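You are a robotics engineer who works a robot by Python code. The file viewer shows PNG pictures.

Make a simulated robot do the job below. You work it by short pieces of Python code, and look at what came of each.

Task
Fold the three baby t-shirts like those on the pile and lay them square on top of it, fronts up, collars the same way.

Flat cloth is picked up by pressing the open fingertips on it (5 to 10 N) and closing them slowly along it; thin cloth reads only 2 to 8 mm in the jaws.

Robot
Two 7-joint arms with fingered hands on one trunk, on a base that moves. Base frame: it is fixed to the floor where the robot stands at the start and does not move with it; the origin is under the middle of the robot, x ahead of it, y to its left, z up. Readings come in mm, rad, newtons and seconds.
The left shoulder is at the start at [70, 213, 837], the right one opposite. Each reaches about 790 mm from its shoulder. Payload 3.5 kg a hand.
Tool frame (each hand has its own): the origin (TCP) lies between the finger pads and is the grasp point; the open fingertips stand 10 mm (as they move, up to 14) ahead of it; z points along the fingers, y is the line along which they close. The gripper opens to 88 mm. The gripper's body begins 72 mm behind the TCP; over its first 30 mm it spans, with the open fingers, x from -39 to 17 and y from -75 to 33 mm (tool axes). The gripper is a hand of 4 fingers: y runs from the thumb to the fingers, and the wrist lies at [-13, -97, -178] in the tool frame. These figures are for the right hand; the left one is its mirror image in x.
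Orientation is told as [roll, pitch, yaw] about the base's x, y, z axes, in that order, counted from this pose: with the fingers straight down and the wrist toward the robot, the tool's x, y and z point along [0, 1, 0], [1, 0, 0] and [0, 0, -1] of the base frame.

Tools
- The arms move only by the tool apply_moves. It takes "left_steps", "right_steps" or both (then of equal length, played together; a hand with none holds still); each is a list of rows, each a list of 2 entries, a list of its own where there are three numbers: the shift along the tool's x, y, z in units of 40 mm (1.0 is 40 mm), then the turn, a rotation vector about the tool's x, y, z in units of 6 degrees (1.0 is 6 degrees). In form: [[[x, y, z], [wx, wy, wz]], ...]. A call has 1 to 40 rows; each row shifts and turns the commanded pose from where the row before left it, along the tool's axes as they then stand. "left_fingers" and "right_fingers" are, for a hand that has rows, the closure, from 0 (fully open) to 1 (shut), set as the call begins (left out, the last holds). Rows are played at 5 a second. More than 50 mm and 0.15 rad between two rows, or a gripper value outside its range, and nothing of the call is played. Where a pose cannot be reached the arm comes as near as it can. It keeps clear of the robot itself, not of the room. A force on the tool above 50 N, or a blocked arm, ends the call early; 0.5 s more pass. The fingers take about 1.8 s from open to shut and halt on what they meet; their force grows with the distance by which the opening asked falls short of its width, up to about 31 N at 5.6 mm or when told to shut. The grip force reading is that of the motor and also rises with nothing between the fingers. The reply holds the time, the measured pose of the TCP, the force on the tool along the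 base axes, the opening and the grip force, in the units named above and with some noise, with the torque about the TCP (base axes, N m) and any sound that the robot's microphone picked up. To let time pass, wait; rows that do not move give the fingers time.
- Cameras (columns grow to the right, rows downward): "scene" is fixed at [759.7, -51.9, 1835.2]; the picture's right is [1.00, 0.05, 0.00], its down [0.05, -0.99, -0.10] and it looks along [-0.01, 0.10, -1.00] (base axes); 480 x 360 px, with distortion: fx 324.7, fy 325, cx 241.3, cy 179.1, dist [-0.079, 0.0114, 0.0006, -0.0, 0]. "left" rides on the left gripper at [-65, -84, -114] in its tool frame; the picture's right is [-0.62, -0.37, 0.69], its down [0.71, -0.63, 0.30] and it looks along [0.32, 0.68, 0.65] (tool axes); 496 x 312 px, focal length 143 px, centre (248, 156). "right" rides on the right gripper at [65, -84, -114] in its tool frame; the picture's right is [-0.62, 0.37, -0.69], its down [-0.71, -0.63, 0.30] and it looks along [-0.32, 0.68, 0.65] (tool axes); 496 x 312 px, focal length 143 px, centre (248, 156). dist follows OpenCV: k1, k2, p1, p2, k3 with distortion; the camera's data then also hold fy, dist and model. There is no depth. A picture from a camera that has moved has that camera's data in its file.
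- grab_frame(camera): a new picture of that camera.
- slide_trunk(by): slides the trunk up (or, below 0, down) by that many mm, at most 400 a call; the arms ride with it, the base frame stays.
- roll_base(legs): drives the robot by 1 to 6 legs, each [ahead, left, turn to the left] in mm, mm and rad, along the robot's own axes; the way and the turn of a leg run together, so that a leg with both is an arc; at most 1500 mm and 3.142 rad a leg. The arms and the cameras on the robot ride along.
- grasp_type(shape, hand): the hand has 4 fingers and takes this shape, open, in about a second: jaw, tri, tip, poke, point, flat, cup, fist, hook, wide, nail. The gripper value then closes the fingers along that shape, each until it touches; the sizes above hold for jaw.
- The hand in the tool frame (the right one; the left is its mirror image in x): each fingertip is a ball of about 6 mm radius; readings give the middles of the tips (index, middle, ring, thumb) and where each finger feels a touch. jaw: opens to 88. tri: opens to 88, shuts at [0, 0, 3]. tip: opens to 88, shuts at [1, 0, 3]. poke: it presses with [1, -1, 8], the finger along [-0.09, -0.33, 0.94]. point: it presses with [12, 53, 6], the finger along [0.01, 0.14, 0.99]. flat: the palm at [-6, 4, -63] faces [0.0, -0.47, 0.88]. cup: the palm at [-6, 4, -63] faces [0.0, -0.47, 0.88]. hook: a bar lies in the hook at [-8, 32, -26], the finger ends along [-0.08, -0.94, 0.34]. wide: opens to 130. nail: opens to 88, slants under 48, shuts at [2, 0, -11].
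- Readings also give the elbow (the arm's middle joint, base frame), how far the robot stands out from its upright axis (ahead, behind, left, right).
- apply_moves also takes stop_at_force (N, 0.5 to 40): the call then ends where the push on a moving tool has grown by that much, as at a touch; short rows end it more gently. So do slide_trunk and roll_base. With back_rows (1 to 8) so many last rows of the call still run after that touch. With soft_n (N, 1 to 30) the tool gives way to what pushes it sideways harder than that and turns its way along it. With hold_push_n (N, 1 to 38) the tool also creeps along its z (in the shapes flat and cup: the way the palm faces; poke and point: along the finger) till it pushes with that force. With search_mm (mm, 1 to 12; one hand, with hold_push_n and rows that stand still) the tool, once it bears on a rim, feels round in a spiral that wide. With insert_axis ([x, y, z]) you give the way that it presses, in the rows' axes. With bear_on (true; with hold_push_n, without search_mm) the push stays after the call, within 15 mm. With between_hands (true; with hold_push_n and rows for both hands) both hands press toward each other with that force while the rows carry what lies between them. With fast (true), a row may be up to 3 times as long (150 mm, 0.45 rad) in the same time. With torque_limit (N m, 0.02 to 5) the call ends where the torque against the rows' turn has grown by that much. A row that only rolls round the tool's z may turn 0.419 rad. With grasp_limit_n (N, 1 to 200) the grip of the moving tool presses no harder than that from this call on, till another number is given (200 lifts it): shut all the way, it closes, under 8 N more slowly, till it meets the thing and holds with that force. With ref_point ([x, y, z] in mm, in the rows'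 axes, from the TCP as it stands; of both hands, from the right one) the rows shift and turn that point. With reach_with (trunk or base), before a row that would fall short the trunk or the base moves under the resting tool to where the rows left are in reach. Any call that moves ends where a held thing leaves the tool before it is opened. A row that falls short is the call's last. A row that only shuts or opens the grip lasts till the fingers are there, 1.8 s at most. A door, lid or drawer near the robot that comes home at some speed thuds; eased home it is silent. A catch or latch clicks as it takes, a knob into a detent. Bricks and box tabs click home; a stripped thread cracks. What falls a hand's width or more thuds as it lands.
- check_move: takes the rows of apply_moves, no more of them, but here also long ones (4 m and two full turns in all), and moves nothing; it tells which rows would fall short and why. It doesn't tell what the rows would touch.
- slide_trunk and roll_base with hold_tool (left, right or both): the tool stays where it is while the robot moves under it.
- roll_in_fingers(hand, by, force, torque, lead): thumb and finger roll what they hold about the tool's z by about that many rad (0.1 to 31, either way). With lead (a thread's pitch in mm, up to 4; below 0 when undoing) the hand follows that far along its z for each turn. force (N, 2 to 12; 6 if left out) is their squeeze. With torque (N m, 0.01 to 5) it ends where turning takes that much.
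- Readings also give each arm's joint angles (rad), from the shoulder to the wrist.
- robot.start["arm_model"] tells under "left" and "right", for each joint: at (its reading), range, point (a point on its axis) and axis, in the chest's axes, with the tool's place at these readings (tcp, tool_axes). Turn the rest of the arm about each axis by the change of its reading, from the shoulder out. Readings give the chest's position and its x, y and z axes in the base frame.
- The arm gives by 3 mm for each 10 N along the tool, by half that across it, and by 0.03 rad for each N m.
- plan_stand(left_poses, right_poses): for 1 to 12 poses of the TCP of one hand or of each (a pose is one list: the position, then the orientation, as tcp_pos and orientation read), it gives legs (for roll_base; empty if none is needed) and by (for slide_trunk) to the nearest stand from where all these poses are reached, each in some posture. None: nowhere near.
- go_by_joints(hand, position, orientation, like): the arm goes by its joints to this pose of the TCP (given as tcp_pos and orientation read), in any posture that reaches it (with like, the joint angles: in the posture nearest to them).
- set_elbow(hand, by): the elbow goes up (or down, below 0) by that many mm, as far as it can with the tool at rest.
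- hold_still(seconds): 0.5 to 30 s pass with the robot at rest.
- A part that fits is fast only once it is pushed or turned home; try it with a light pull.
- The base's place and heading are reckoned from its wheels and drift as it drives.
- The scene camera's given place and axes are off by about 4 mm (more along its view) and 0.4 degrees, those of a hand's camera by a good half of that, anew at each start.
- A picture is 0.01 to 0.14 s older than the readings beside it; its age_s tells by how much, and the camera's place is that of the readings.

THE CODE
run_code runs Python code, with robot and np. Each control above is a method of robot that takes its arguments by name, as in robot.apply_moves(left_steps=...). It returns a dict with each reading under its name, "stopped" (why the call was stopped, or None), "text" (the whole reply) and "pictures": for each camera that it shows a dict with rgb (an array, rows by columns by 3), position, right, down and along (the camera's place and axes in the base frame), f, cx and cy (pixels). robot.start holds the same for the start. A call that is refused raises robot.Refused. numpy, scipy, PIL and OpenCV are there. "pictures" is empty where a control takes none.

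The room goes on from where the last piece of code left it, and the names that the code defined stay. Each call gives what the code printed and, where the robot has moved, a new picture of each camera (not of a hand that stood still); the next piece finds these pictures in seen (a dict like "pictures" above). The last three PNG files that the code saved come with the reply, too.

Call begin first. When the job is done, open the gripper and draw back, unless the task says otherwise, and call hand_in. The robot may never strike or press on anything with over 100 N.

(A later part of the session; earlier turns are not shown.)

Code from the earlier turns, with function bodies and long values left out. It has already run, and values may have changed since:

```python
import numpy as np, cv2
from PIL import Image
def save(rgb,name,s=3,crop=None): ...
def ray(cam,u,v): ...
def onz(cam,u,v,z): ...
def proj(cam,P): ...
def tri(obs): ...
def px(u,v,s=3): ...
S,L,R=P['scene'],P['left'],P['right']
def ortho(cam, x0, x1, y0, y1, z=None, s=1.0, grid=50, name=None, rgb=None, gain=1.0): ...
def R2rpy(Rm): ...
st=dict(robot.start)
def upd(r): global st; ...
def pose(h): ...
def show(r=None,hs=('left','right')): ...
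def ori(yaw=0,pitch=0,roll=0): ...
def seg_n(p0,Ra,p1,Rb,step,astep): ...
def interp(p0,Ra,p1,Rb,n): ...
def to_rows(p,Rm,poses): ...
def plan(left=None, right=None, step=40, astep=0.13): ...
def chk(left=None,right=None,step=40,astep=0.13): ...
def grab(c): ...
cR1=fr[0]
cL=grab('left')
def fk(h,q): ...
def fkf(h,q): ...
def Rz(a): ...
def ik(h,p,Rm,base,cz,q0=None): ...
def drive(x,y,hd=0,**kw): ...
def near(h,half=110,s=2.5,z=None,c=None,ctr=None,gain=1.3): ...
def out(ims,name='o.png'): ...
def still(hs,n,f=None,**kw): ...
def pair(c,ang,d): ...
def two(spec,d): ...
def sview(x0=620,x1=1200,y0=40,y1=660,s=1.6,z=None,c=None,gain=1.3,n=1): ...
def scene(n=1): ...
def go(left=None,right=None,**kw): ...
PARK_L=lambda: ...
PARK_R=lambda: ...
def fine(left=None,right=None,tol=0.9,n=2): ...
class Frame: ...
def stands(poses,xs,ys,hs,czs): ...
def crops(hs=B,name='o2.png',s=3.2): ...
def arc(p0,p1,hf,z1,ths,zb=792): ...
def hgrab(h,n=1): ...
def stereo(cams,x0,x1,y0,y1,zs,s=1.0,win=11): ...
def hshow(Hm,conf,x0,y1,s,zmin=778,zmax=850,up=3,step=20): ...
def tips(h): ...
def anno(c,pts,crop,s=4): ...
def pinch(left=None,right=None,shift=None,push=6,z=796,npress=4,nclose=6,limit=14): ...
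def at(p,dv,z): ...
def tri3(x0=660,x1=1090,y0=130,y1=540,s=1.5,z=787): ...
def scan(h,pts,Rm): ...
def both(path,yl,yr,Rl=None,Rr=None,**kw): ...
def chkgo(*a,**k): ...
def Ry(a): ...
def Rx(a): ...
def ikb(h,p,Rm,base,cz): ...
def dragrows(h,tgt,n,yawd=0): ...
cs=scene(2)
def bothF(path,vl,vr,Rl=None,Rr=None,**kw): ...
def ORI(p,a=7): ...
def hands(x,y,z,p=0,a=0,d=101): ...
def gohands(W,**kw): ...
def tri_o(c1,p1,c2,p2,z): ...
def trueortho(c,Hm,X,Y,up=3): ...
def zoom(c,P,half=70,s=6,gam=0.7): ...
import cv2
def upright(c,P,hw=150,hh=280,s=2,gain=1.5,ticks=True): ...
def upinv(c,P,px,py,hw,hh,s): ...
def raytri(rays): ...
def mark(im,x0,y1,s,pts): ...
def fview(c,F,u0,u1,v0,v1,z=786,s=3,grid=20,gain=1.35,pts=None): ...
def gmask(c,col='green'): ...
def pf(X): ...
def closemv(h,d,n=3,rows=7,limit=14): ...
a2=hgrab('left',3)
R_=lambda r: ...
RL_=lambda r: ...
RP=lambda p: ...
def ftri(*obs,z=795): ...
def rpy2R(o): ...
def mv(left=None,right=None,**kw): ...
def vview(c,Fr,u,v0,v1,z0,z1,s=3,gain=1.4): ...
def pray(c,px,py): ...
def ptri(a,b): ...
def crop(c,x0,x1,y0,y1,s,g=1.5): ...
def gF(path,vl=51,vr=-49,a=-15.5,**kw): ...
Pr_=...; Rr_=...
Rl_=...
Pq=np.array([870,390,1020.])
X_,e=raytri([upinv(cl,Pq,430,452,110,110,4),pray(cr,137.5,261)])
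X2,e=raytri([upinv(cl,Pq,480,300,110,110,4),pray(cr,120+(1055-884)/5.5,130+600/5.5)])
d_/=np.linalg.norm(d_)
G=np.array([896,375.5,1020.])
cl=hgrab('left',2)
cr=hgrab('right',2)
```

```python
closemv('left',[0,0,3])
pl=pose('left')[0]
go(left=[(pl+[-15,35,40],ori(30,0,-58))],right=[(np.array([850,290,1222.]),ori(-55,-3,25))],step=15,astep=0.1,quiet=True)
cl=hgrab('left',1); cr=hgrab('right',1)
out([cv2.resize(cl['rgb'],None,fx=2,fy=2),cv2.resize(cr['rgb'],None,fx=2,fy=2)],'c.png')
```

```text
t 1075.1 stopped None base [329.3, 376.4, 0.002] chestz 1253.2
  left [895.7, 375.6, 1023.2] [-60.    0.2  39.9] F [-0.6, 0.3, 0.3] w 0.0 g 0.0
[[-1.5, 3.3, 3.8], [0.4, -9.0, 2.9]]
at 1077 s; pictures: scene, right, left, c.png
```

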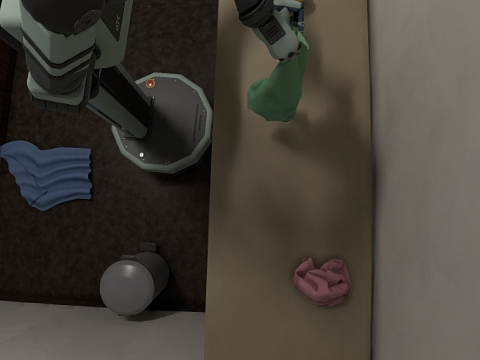

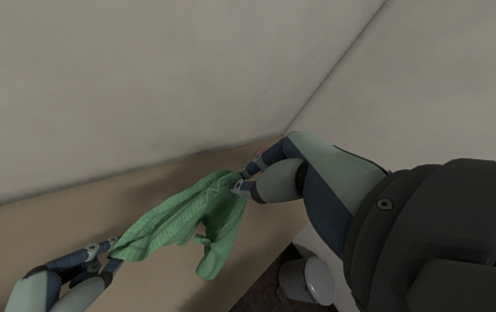

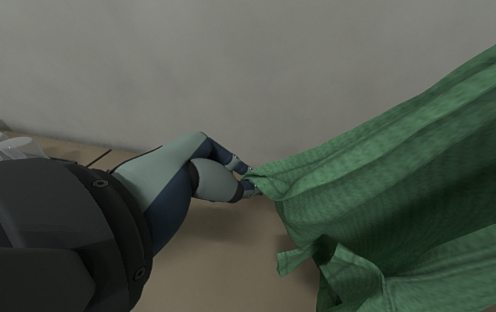

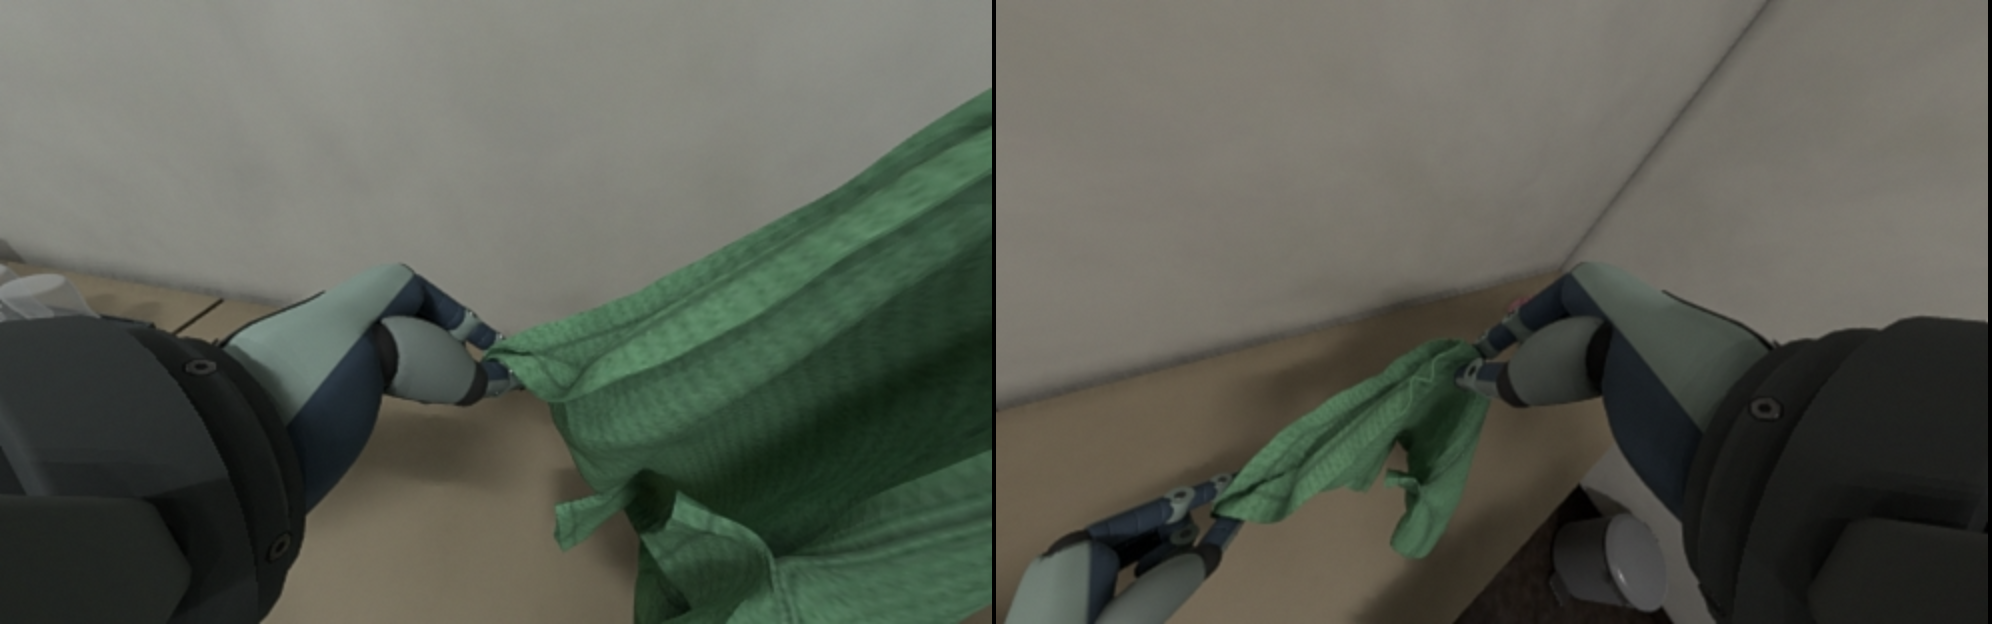

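```python
show()
go(left=[(np.array([845,455,1125.]),ori(10,0,-50)),(np.array([800,485,1200.]),ori(-6,0,-28))],right=[(np.array([825,275,1212.]),ori(-25,0,28)),(np.array([800,267,1200.]),ori(6,0,28))],step=18,astep=0.1,quiet=True); show()
upd(robot.hold_still(seconds=1.5))
cl=hgrab('left',1); cr=hgrab('right',1)
out([cv2.resize(cl['rgb'],None,fx=2,fy=2),cv2.resize(cr['rgb'],None,fx=2,fy=2)],'c.png')
print([st[h+'_fingertips'][::3] for h in ('left','right')])
```

```text
t 1076.5 stopped None base [329.3, 376.4, 0.002] chestz 1253.4
  left [879.8, 408.9, 1060.8] [-57.8  -0.3  30. ] F [0.0, 0.2, -0.4] w 0.0 g 14.5
  right [849.9, 289.2, 1223.0] [ 24.9  -2.7 -55.3] F [-0.2, -0.2, -0.6] w 0.1 g 14.8
t 1083.1 stopped None base [329.3, 376.4, 0.002] chestz 1253.7
  left [802.1, 486.1, 1200.8] [-28.1   0.1  -6. ] F [0.0, -0.3, -0.3] w 0.0 g 14.7
  right [800.1, 267.2, 1200.3] [27.9  0.1  6.4] F [-0.1, 1.3, -1.2] w 0.1 g 13.6
[[[-1.5, 3.3, 3.8], [-0.3, -7.5, 3.2]], [[0.8, 5.3, 4.0], [-1.4, -7.0, 3.0]]]
at 1085 s; pictures: scene, right, left, c.png
```

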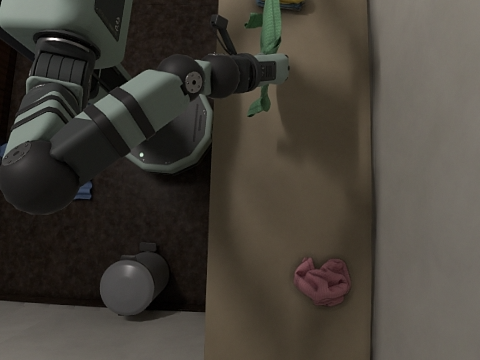

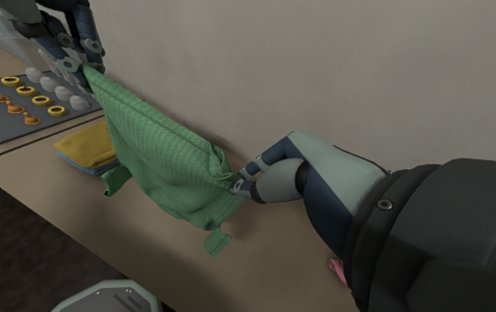

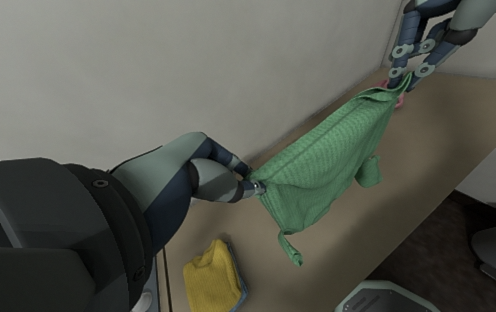

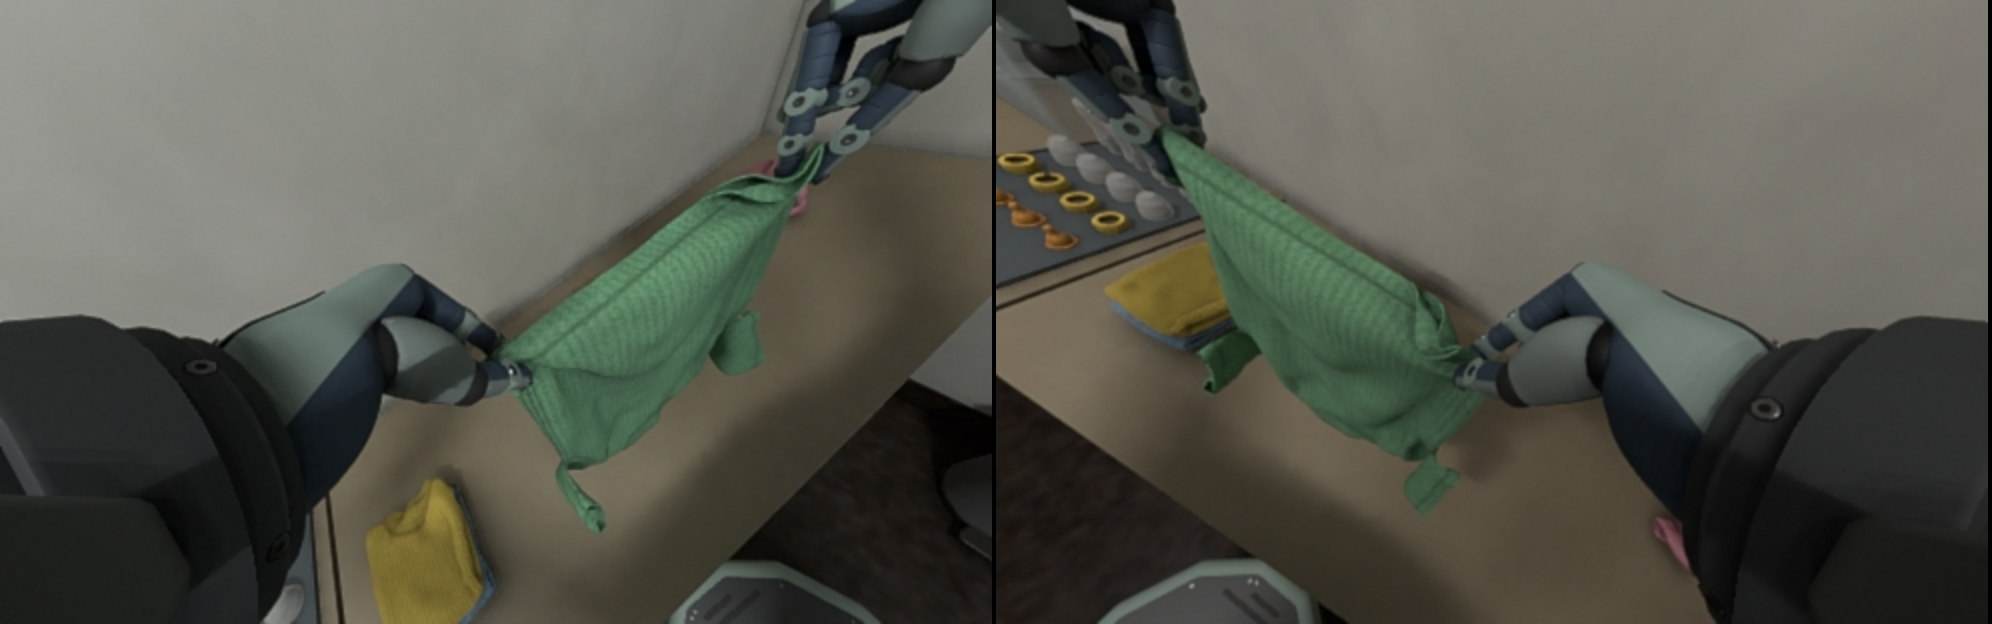

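```python
RLh=ori(-6,0,-28); RRh=ori(6,0,28)
def gH(path,yc,d=110,A=None,B=None,**kw):
    return go(left=[(np.array([x_,yc+d,z_]),RLh if A is None else A) for x_,z_ in path],right=[(np.array([x_,yc-d,z_]),RRh if B is None else B) for x_,z_ in path],**kw)
gH([(775,1200)],376,quiet=True)
drive(180,325,0); show()
yc=(pose('left')[0][1]+pose('right')[0][1])/2
upd(robot.slide_trunk(by=-200)); show()
cl=hgrab('left',1); cr=hgrab('right',1)
out([cv2.resize(cl['rgb'],None,fx=2,fy=2),cv2.resize(cr['rgb'],None,fx=2,fy=2)],'c.png')
```

```text
base [182.8, 330.3, 0.011] None
t 1088.1 stopped None base [182.8, 330.3, 0.011] chestz 1253.4
  left [617.9, 435.0, 1202.8] [-28.   -0.1  -5.8] F [0.4, -0.3, 0.4] w 0.0 g 14.6
  right [619.6, 215.7, 1202.1] [28.  -0.2  6. ] F [-0.4, 0.7, -0.7] w 0.1 g 14.2
t 1091.2 stopped None base [182.7, 330.3, 0.011] chestz 1053.5
  left [619.5, 436.5, 1003.1] [-28.    0.1  -5.8] F [0.4, 0.1, -0.6] w 0.0 g 13.0
  right [621.8, 216.3, 1001.6] [28.  -0.2  6. ] F [0.8, -0.8, -1.0] w 0.1 g 14.1
at 1091 s; pictures: scene, right, left, c.png
```

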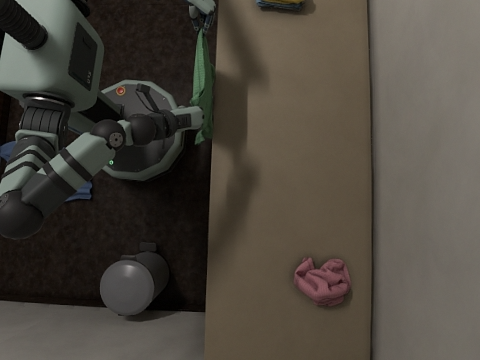

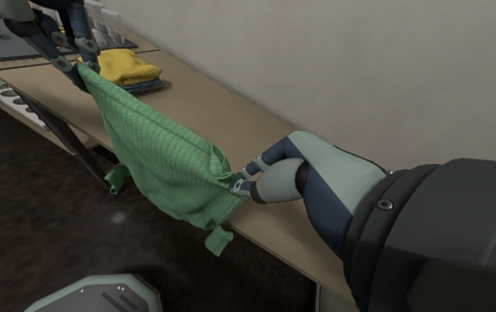

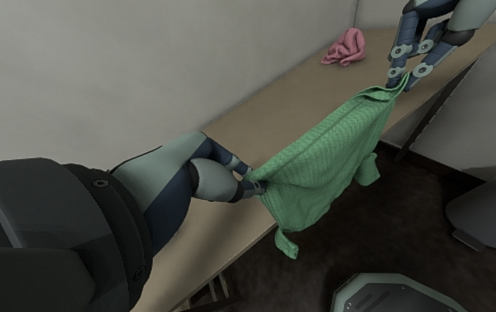

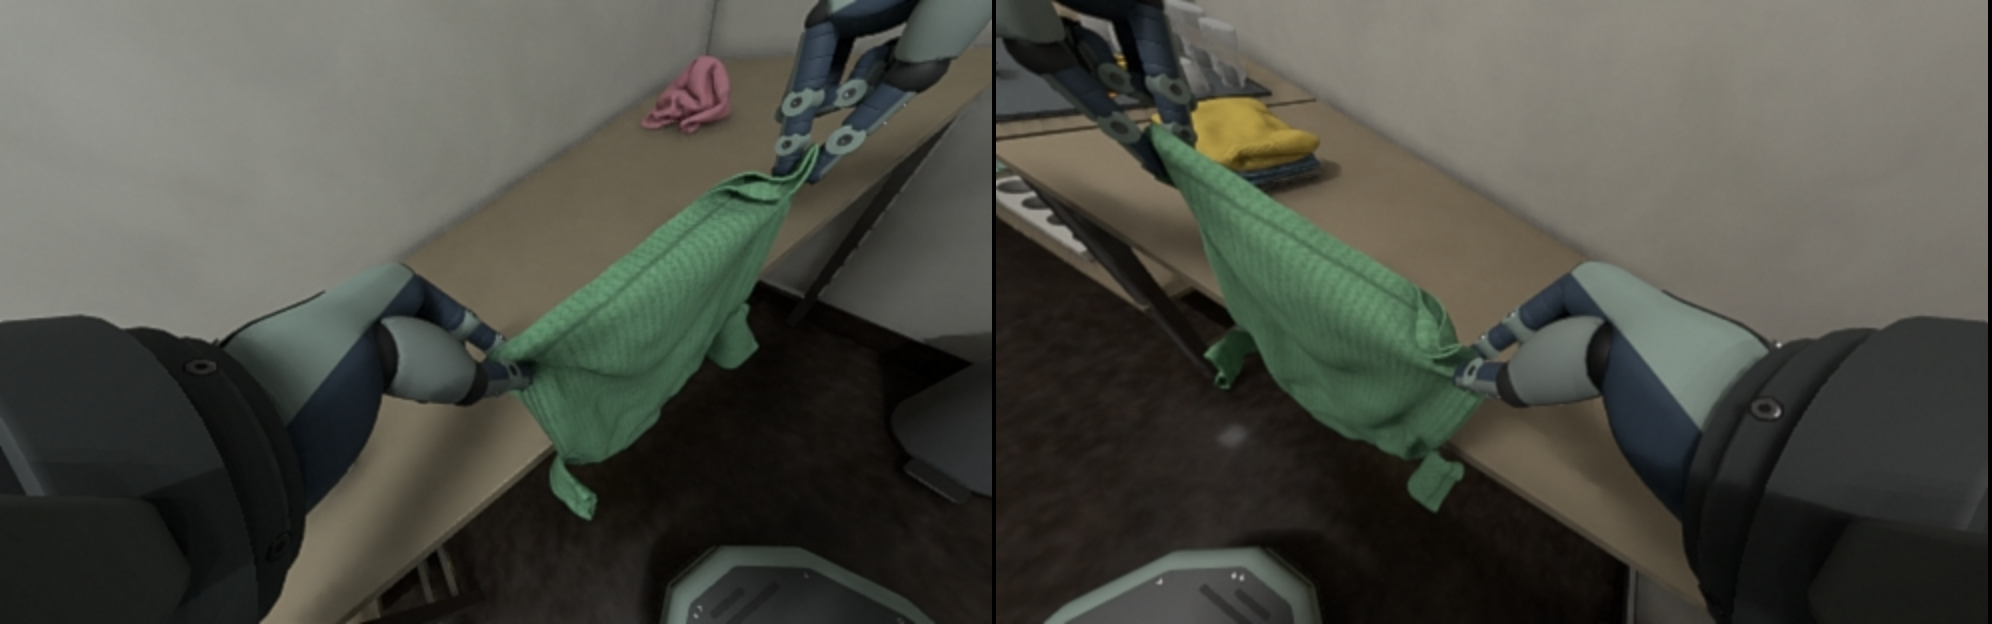

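```python
yc=326
gH([(630,960),(690,875),(780,828)],yc,step=20,quiet=True)
drive(340,330,0); show()
cl=hgrab('left',1); cr=hgrab('right',1)
out([cv2.resize(cl['rgb'],None,fx=2,fy=2),cv2.resize(cr['rgb'],None,fx=2,fy=2)],'c.png')
out([sview(560,1100,60,600,s=1.8,z=785)],'a.png')
```

```text
base [336.0, 326.1, 0.009] None
t 1100.5 stopped None base [336.0, 326.1, 0.009] chestz 1053.1
  left [939.5, 433.1, 825.1] [-28.    0.1  -6. ] F [0.0, -0.5, 0.2] w 0.0 g 14.3
  right [940.9, 213.6, 824.7] [27.8 -0.2  5.9] F [-0.4, 0.5, 0.6] w 0.1 g 14.2
at 1101 s; pictures: scene, right, left, c.png, a.png
```

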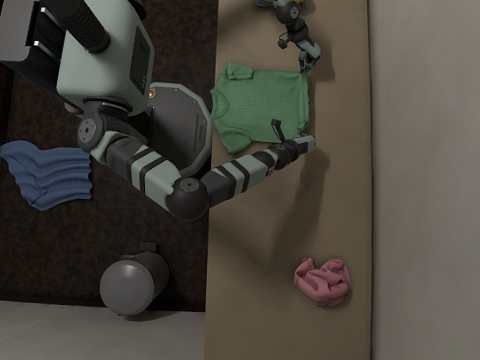

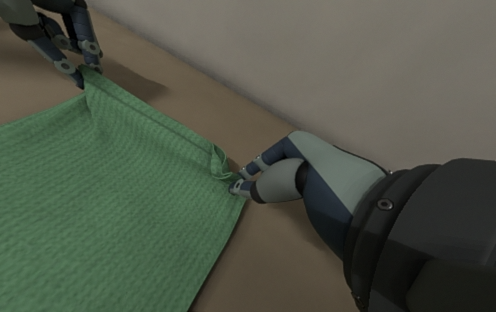

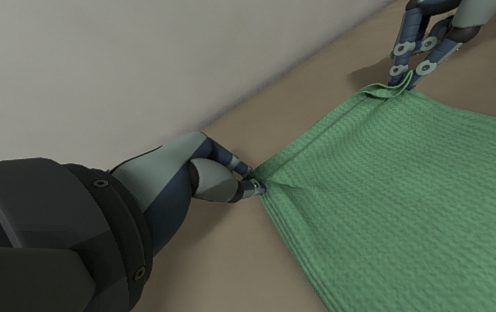

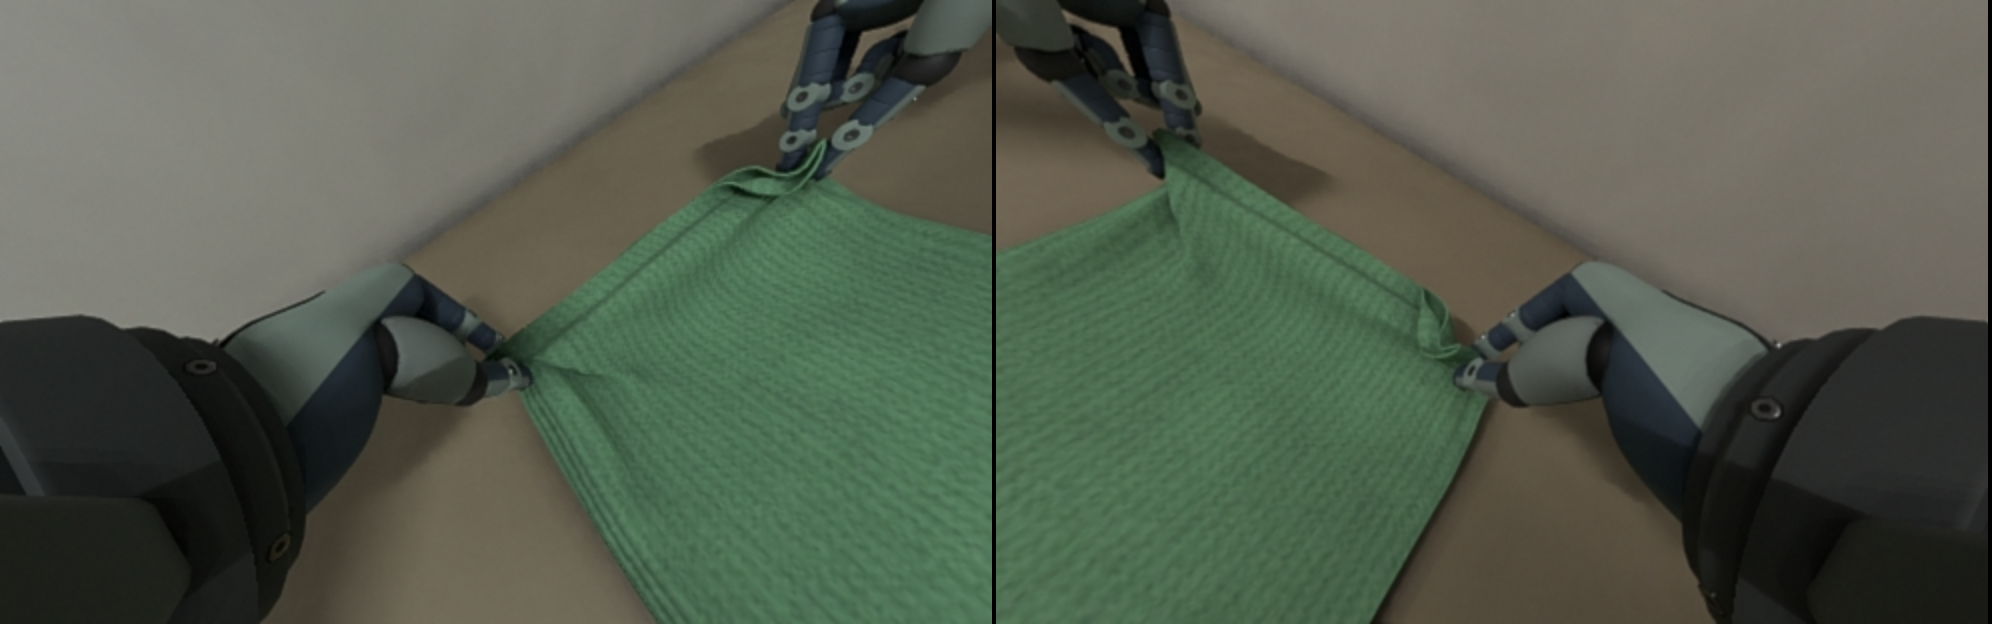

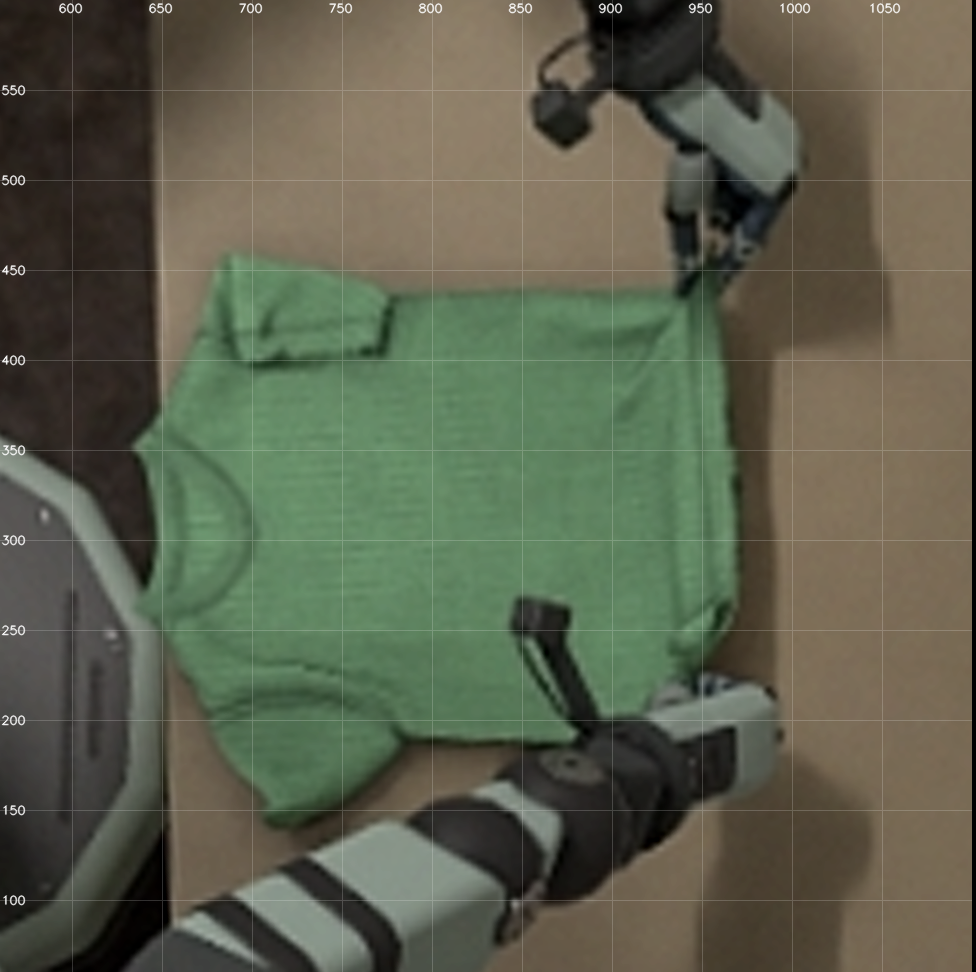

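```python
c=scene(8)
out([ortho(c,610,800,200,420,s=4.5,z=785,gain=1.5),crop(c,205,250,80,130,20)],'a.png')
import glob,os
print(sorted(glob.glob('*.png'),key=os.path.getmtime)[-40:])
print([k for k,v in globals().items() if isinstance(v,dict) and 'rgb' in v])
```

```text
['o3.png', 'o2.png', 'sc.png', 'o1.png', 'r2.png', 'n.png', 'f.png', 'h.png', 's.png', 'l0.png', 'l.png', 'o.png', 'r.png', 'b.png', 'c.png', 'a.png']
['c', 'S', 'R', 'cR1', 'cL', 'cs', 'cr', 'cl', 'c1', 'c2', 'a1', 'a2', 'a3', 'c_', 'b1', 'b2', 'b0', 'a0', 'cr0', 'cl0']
at 1104 s; pictures: a.png
```

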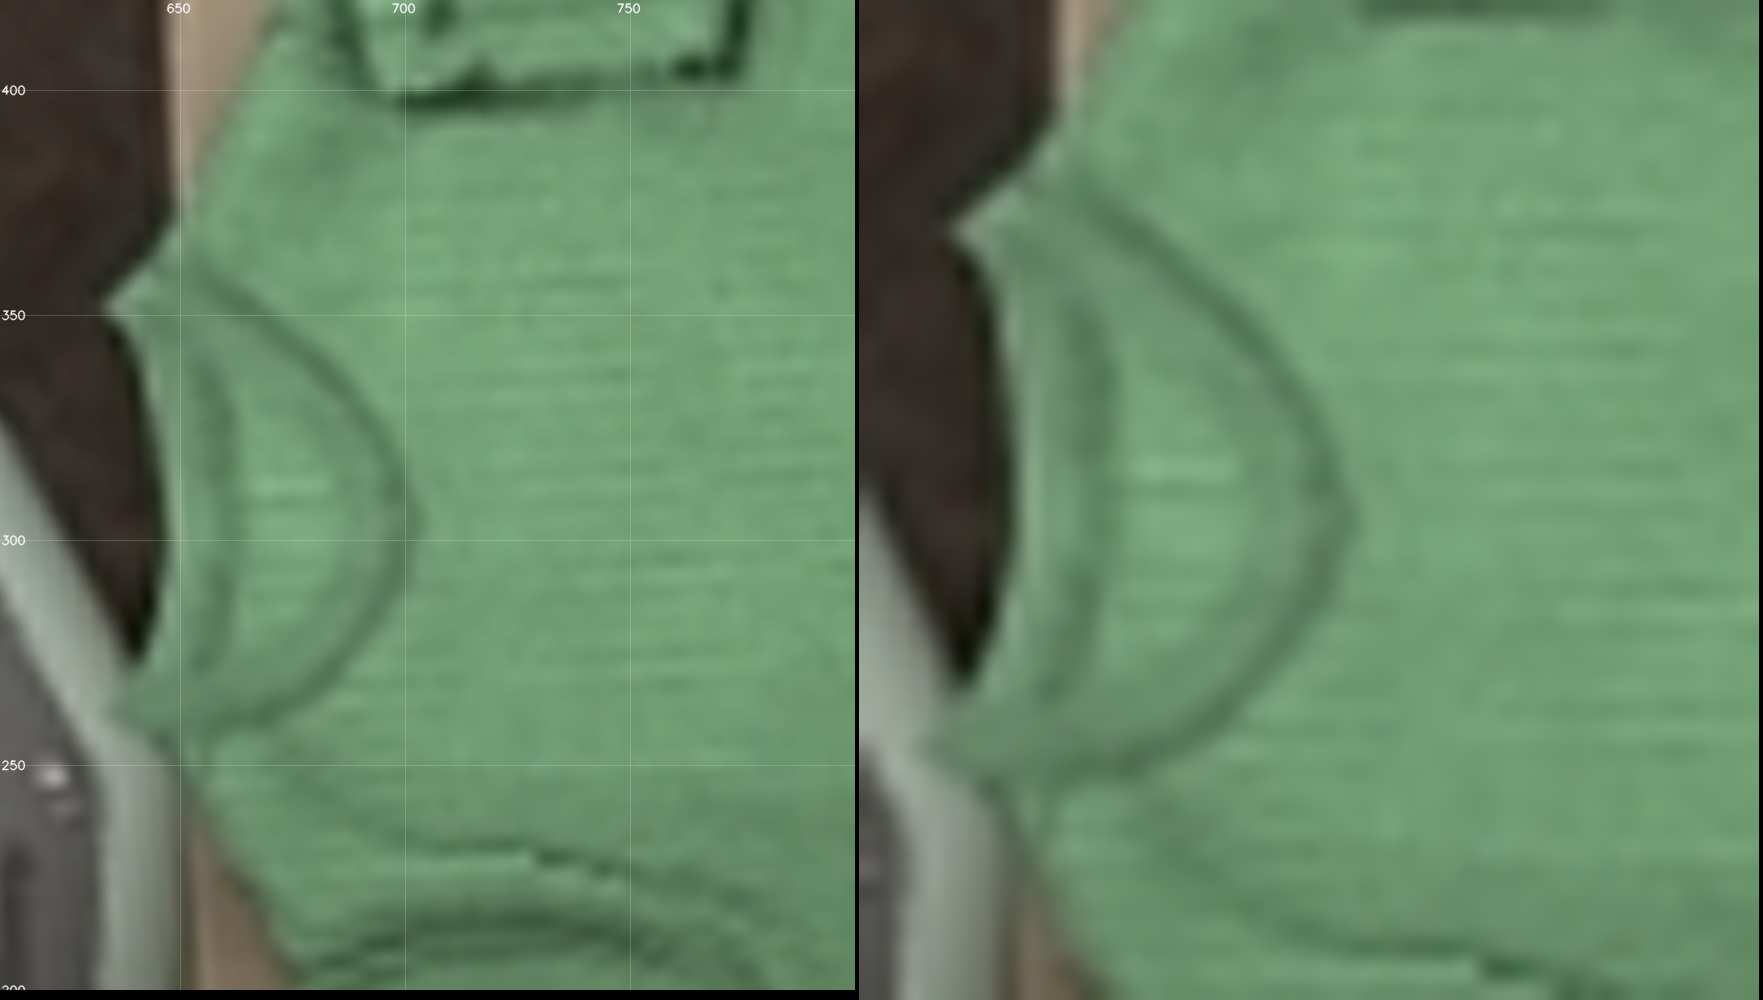

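```python
ims=[]
for k in ['S','R','cR1','cL','cs','c1','c2','a1','a2','a3','b1','b2','b0','a0']:
    v=globals()[k]; im=cv2.resize(v['rgb'],(480,320)); im=np.ascontiguousarray(np.clip(im*1.3,0,255).astype(np.uint8)); cv2.putText(im,k,(5,20),cv2.FONT_HERSHEY_SIMPLEX,0.7,(255,0,0),2); ims.append(im)
ims+= [ims[0]*0]*2
Image.fromarray(np.vstack([np.hstack(ims[i:i+4]) for i in range(0,16,4)])).save('a.png')
ims=[]
for f_ in ['o3.png','o2.png','sc.png','o1.png','r2.png','n.png','f.png','h.png','s.png','l0.png','l.png','o.png']:
    im=np.array(Image.open(f_).convert('RGB')); s_=min(480/im.shape[1],400/im.shape[0]); im=cv2.resize(im,None,fx=s_,fy=s_); im=np.ascontiguousarray(np.pad(im,((0,401-im.shape[0]),(0,481-im.shape[1]),(0,0)))); cv2.putText(im,f_,(5,40),cv2.FONT_HERSHEY_SIMPLEX,0.7,(255,0,0),2); ims.append(im)
Image.fromarray(np.vstack([np.hstack(ims[i:i+4]) for i in range(0,12,4)])).save('b.png')
```

```text
at 1104 s; pictures: a.png, b.png
```

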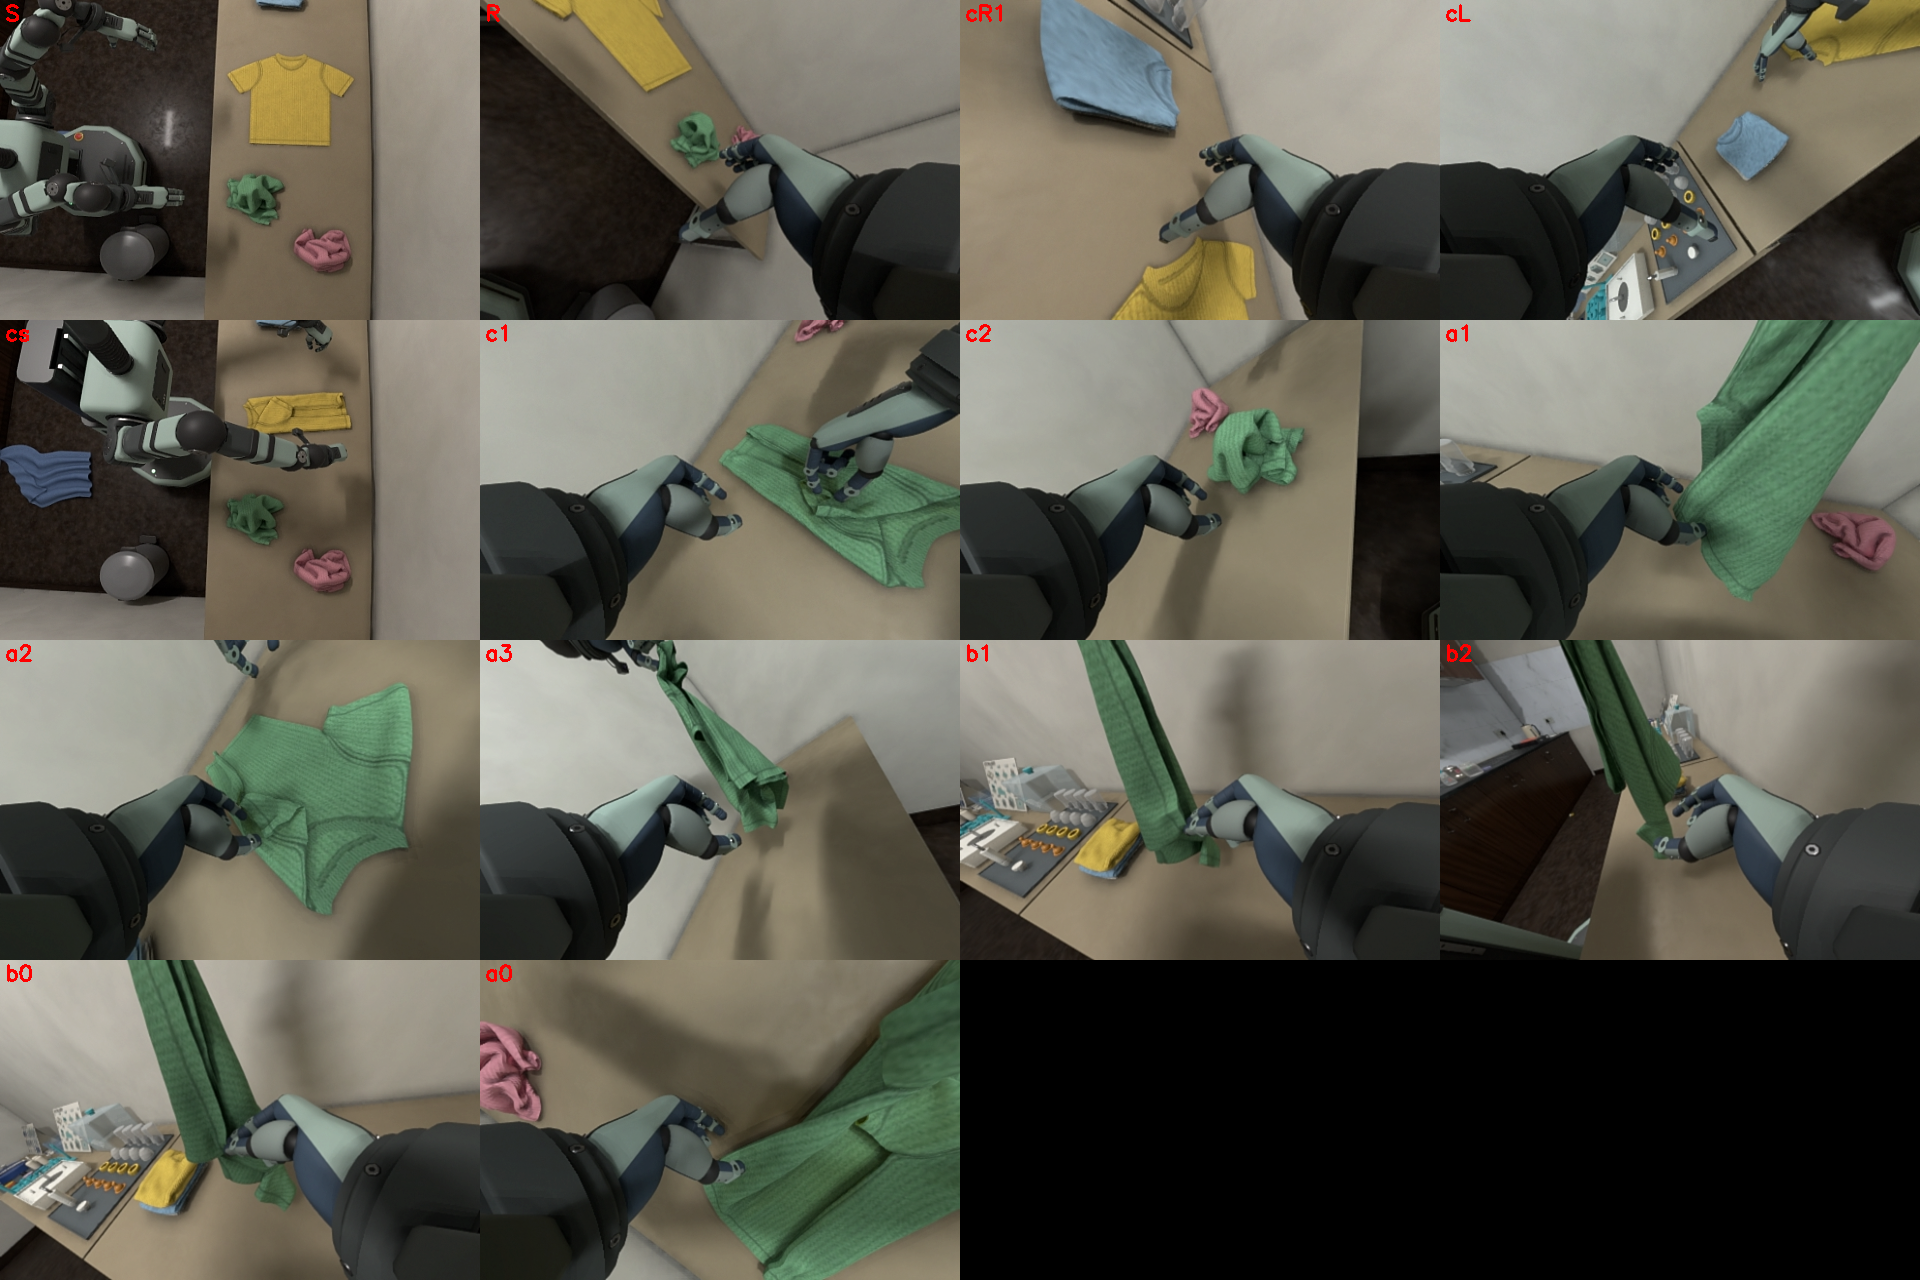

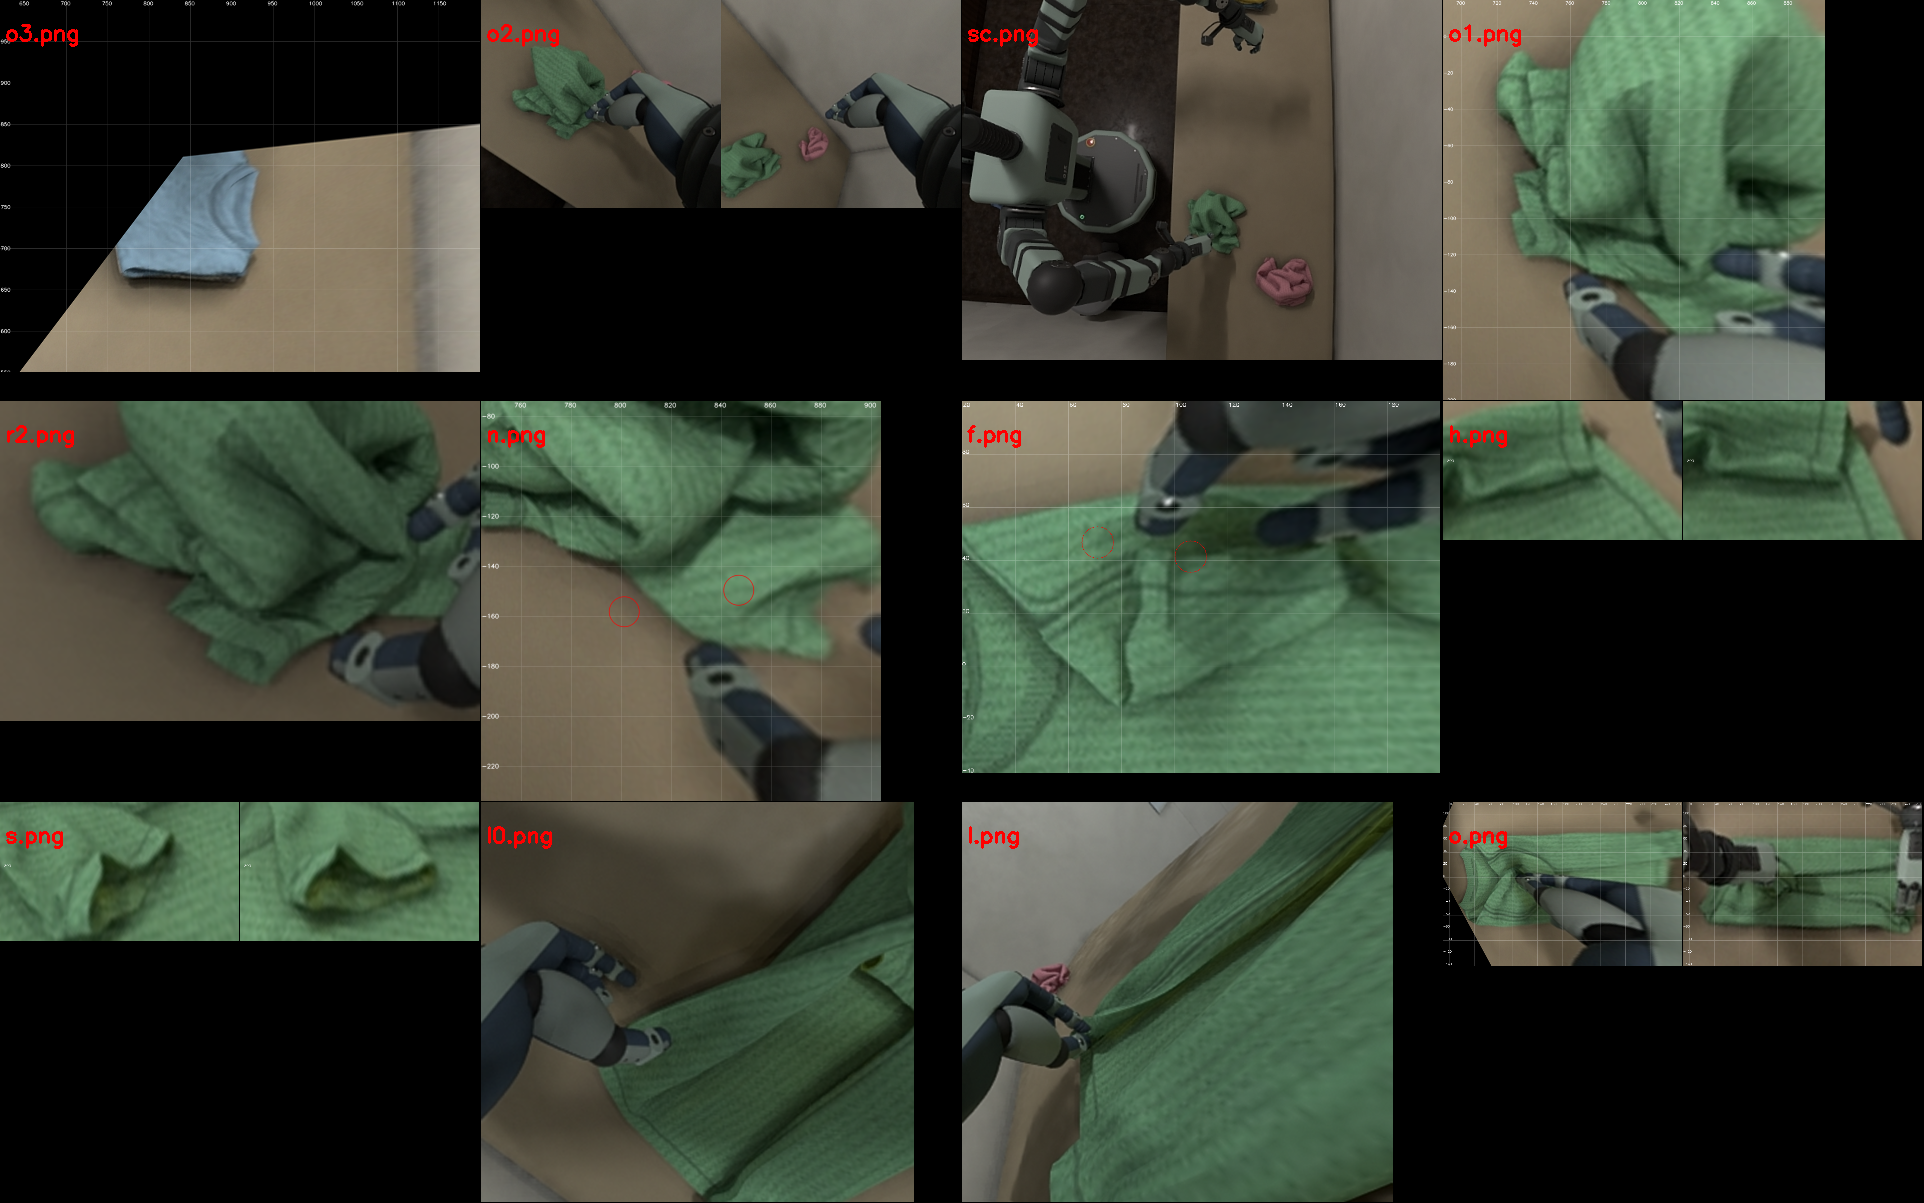

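```python
out([crop(cR1,140,320,220,312,5.5,1.3),crop(cR1,120,240,30,140,8,1.3)],'a.png')
out([crop(a2,300,440,140,280,7,1.3),crop(cs,235,300,75,135,15,1.3)],'b.png')
out([crop(S,255,330,50,100,13,1.3),crop(cL,270,380,100,190,9,1.3)],'c.png')
```

```text
at 1104 s; pictures: a.png, b.png, c.png
```

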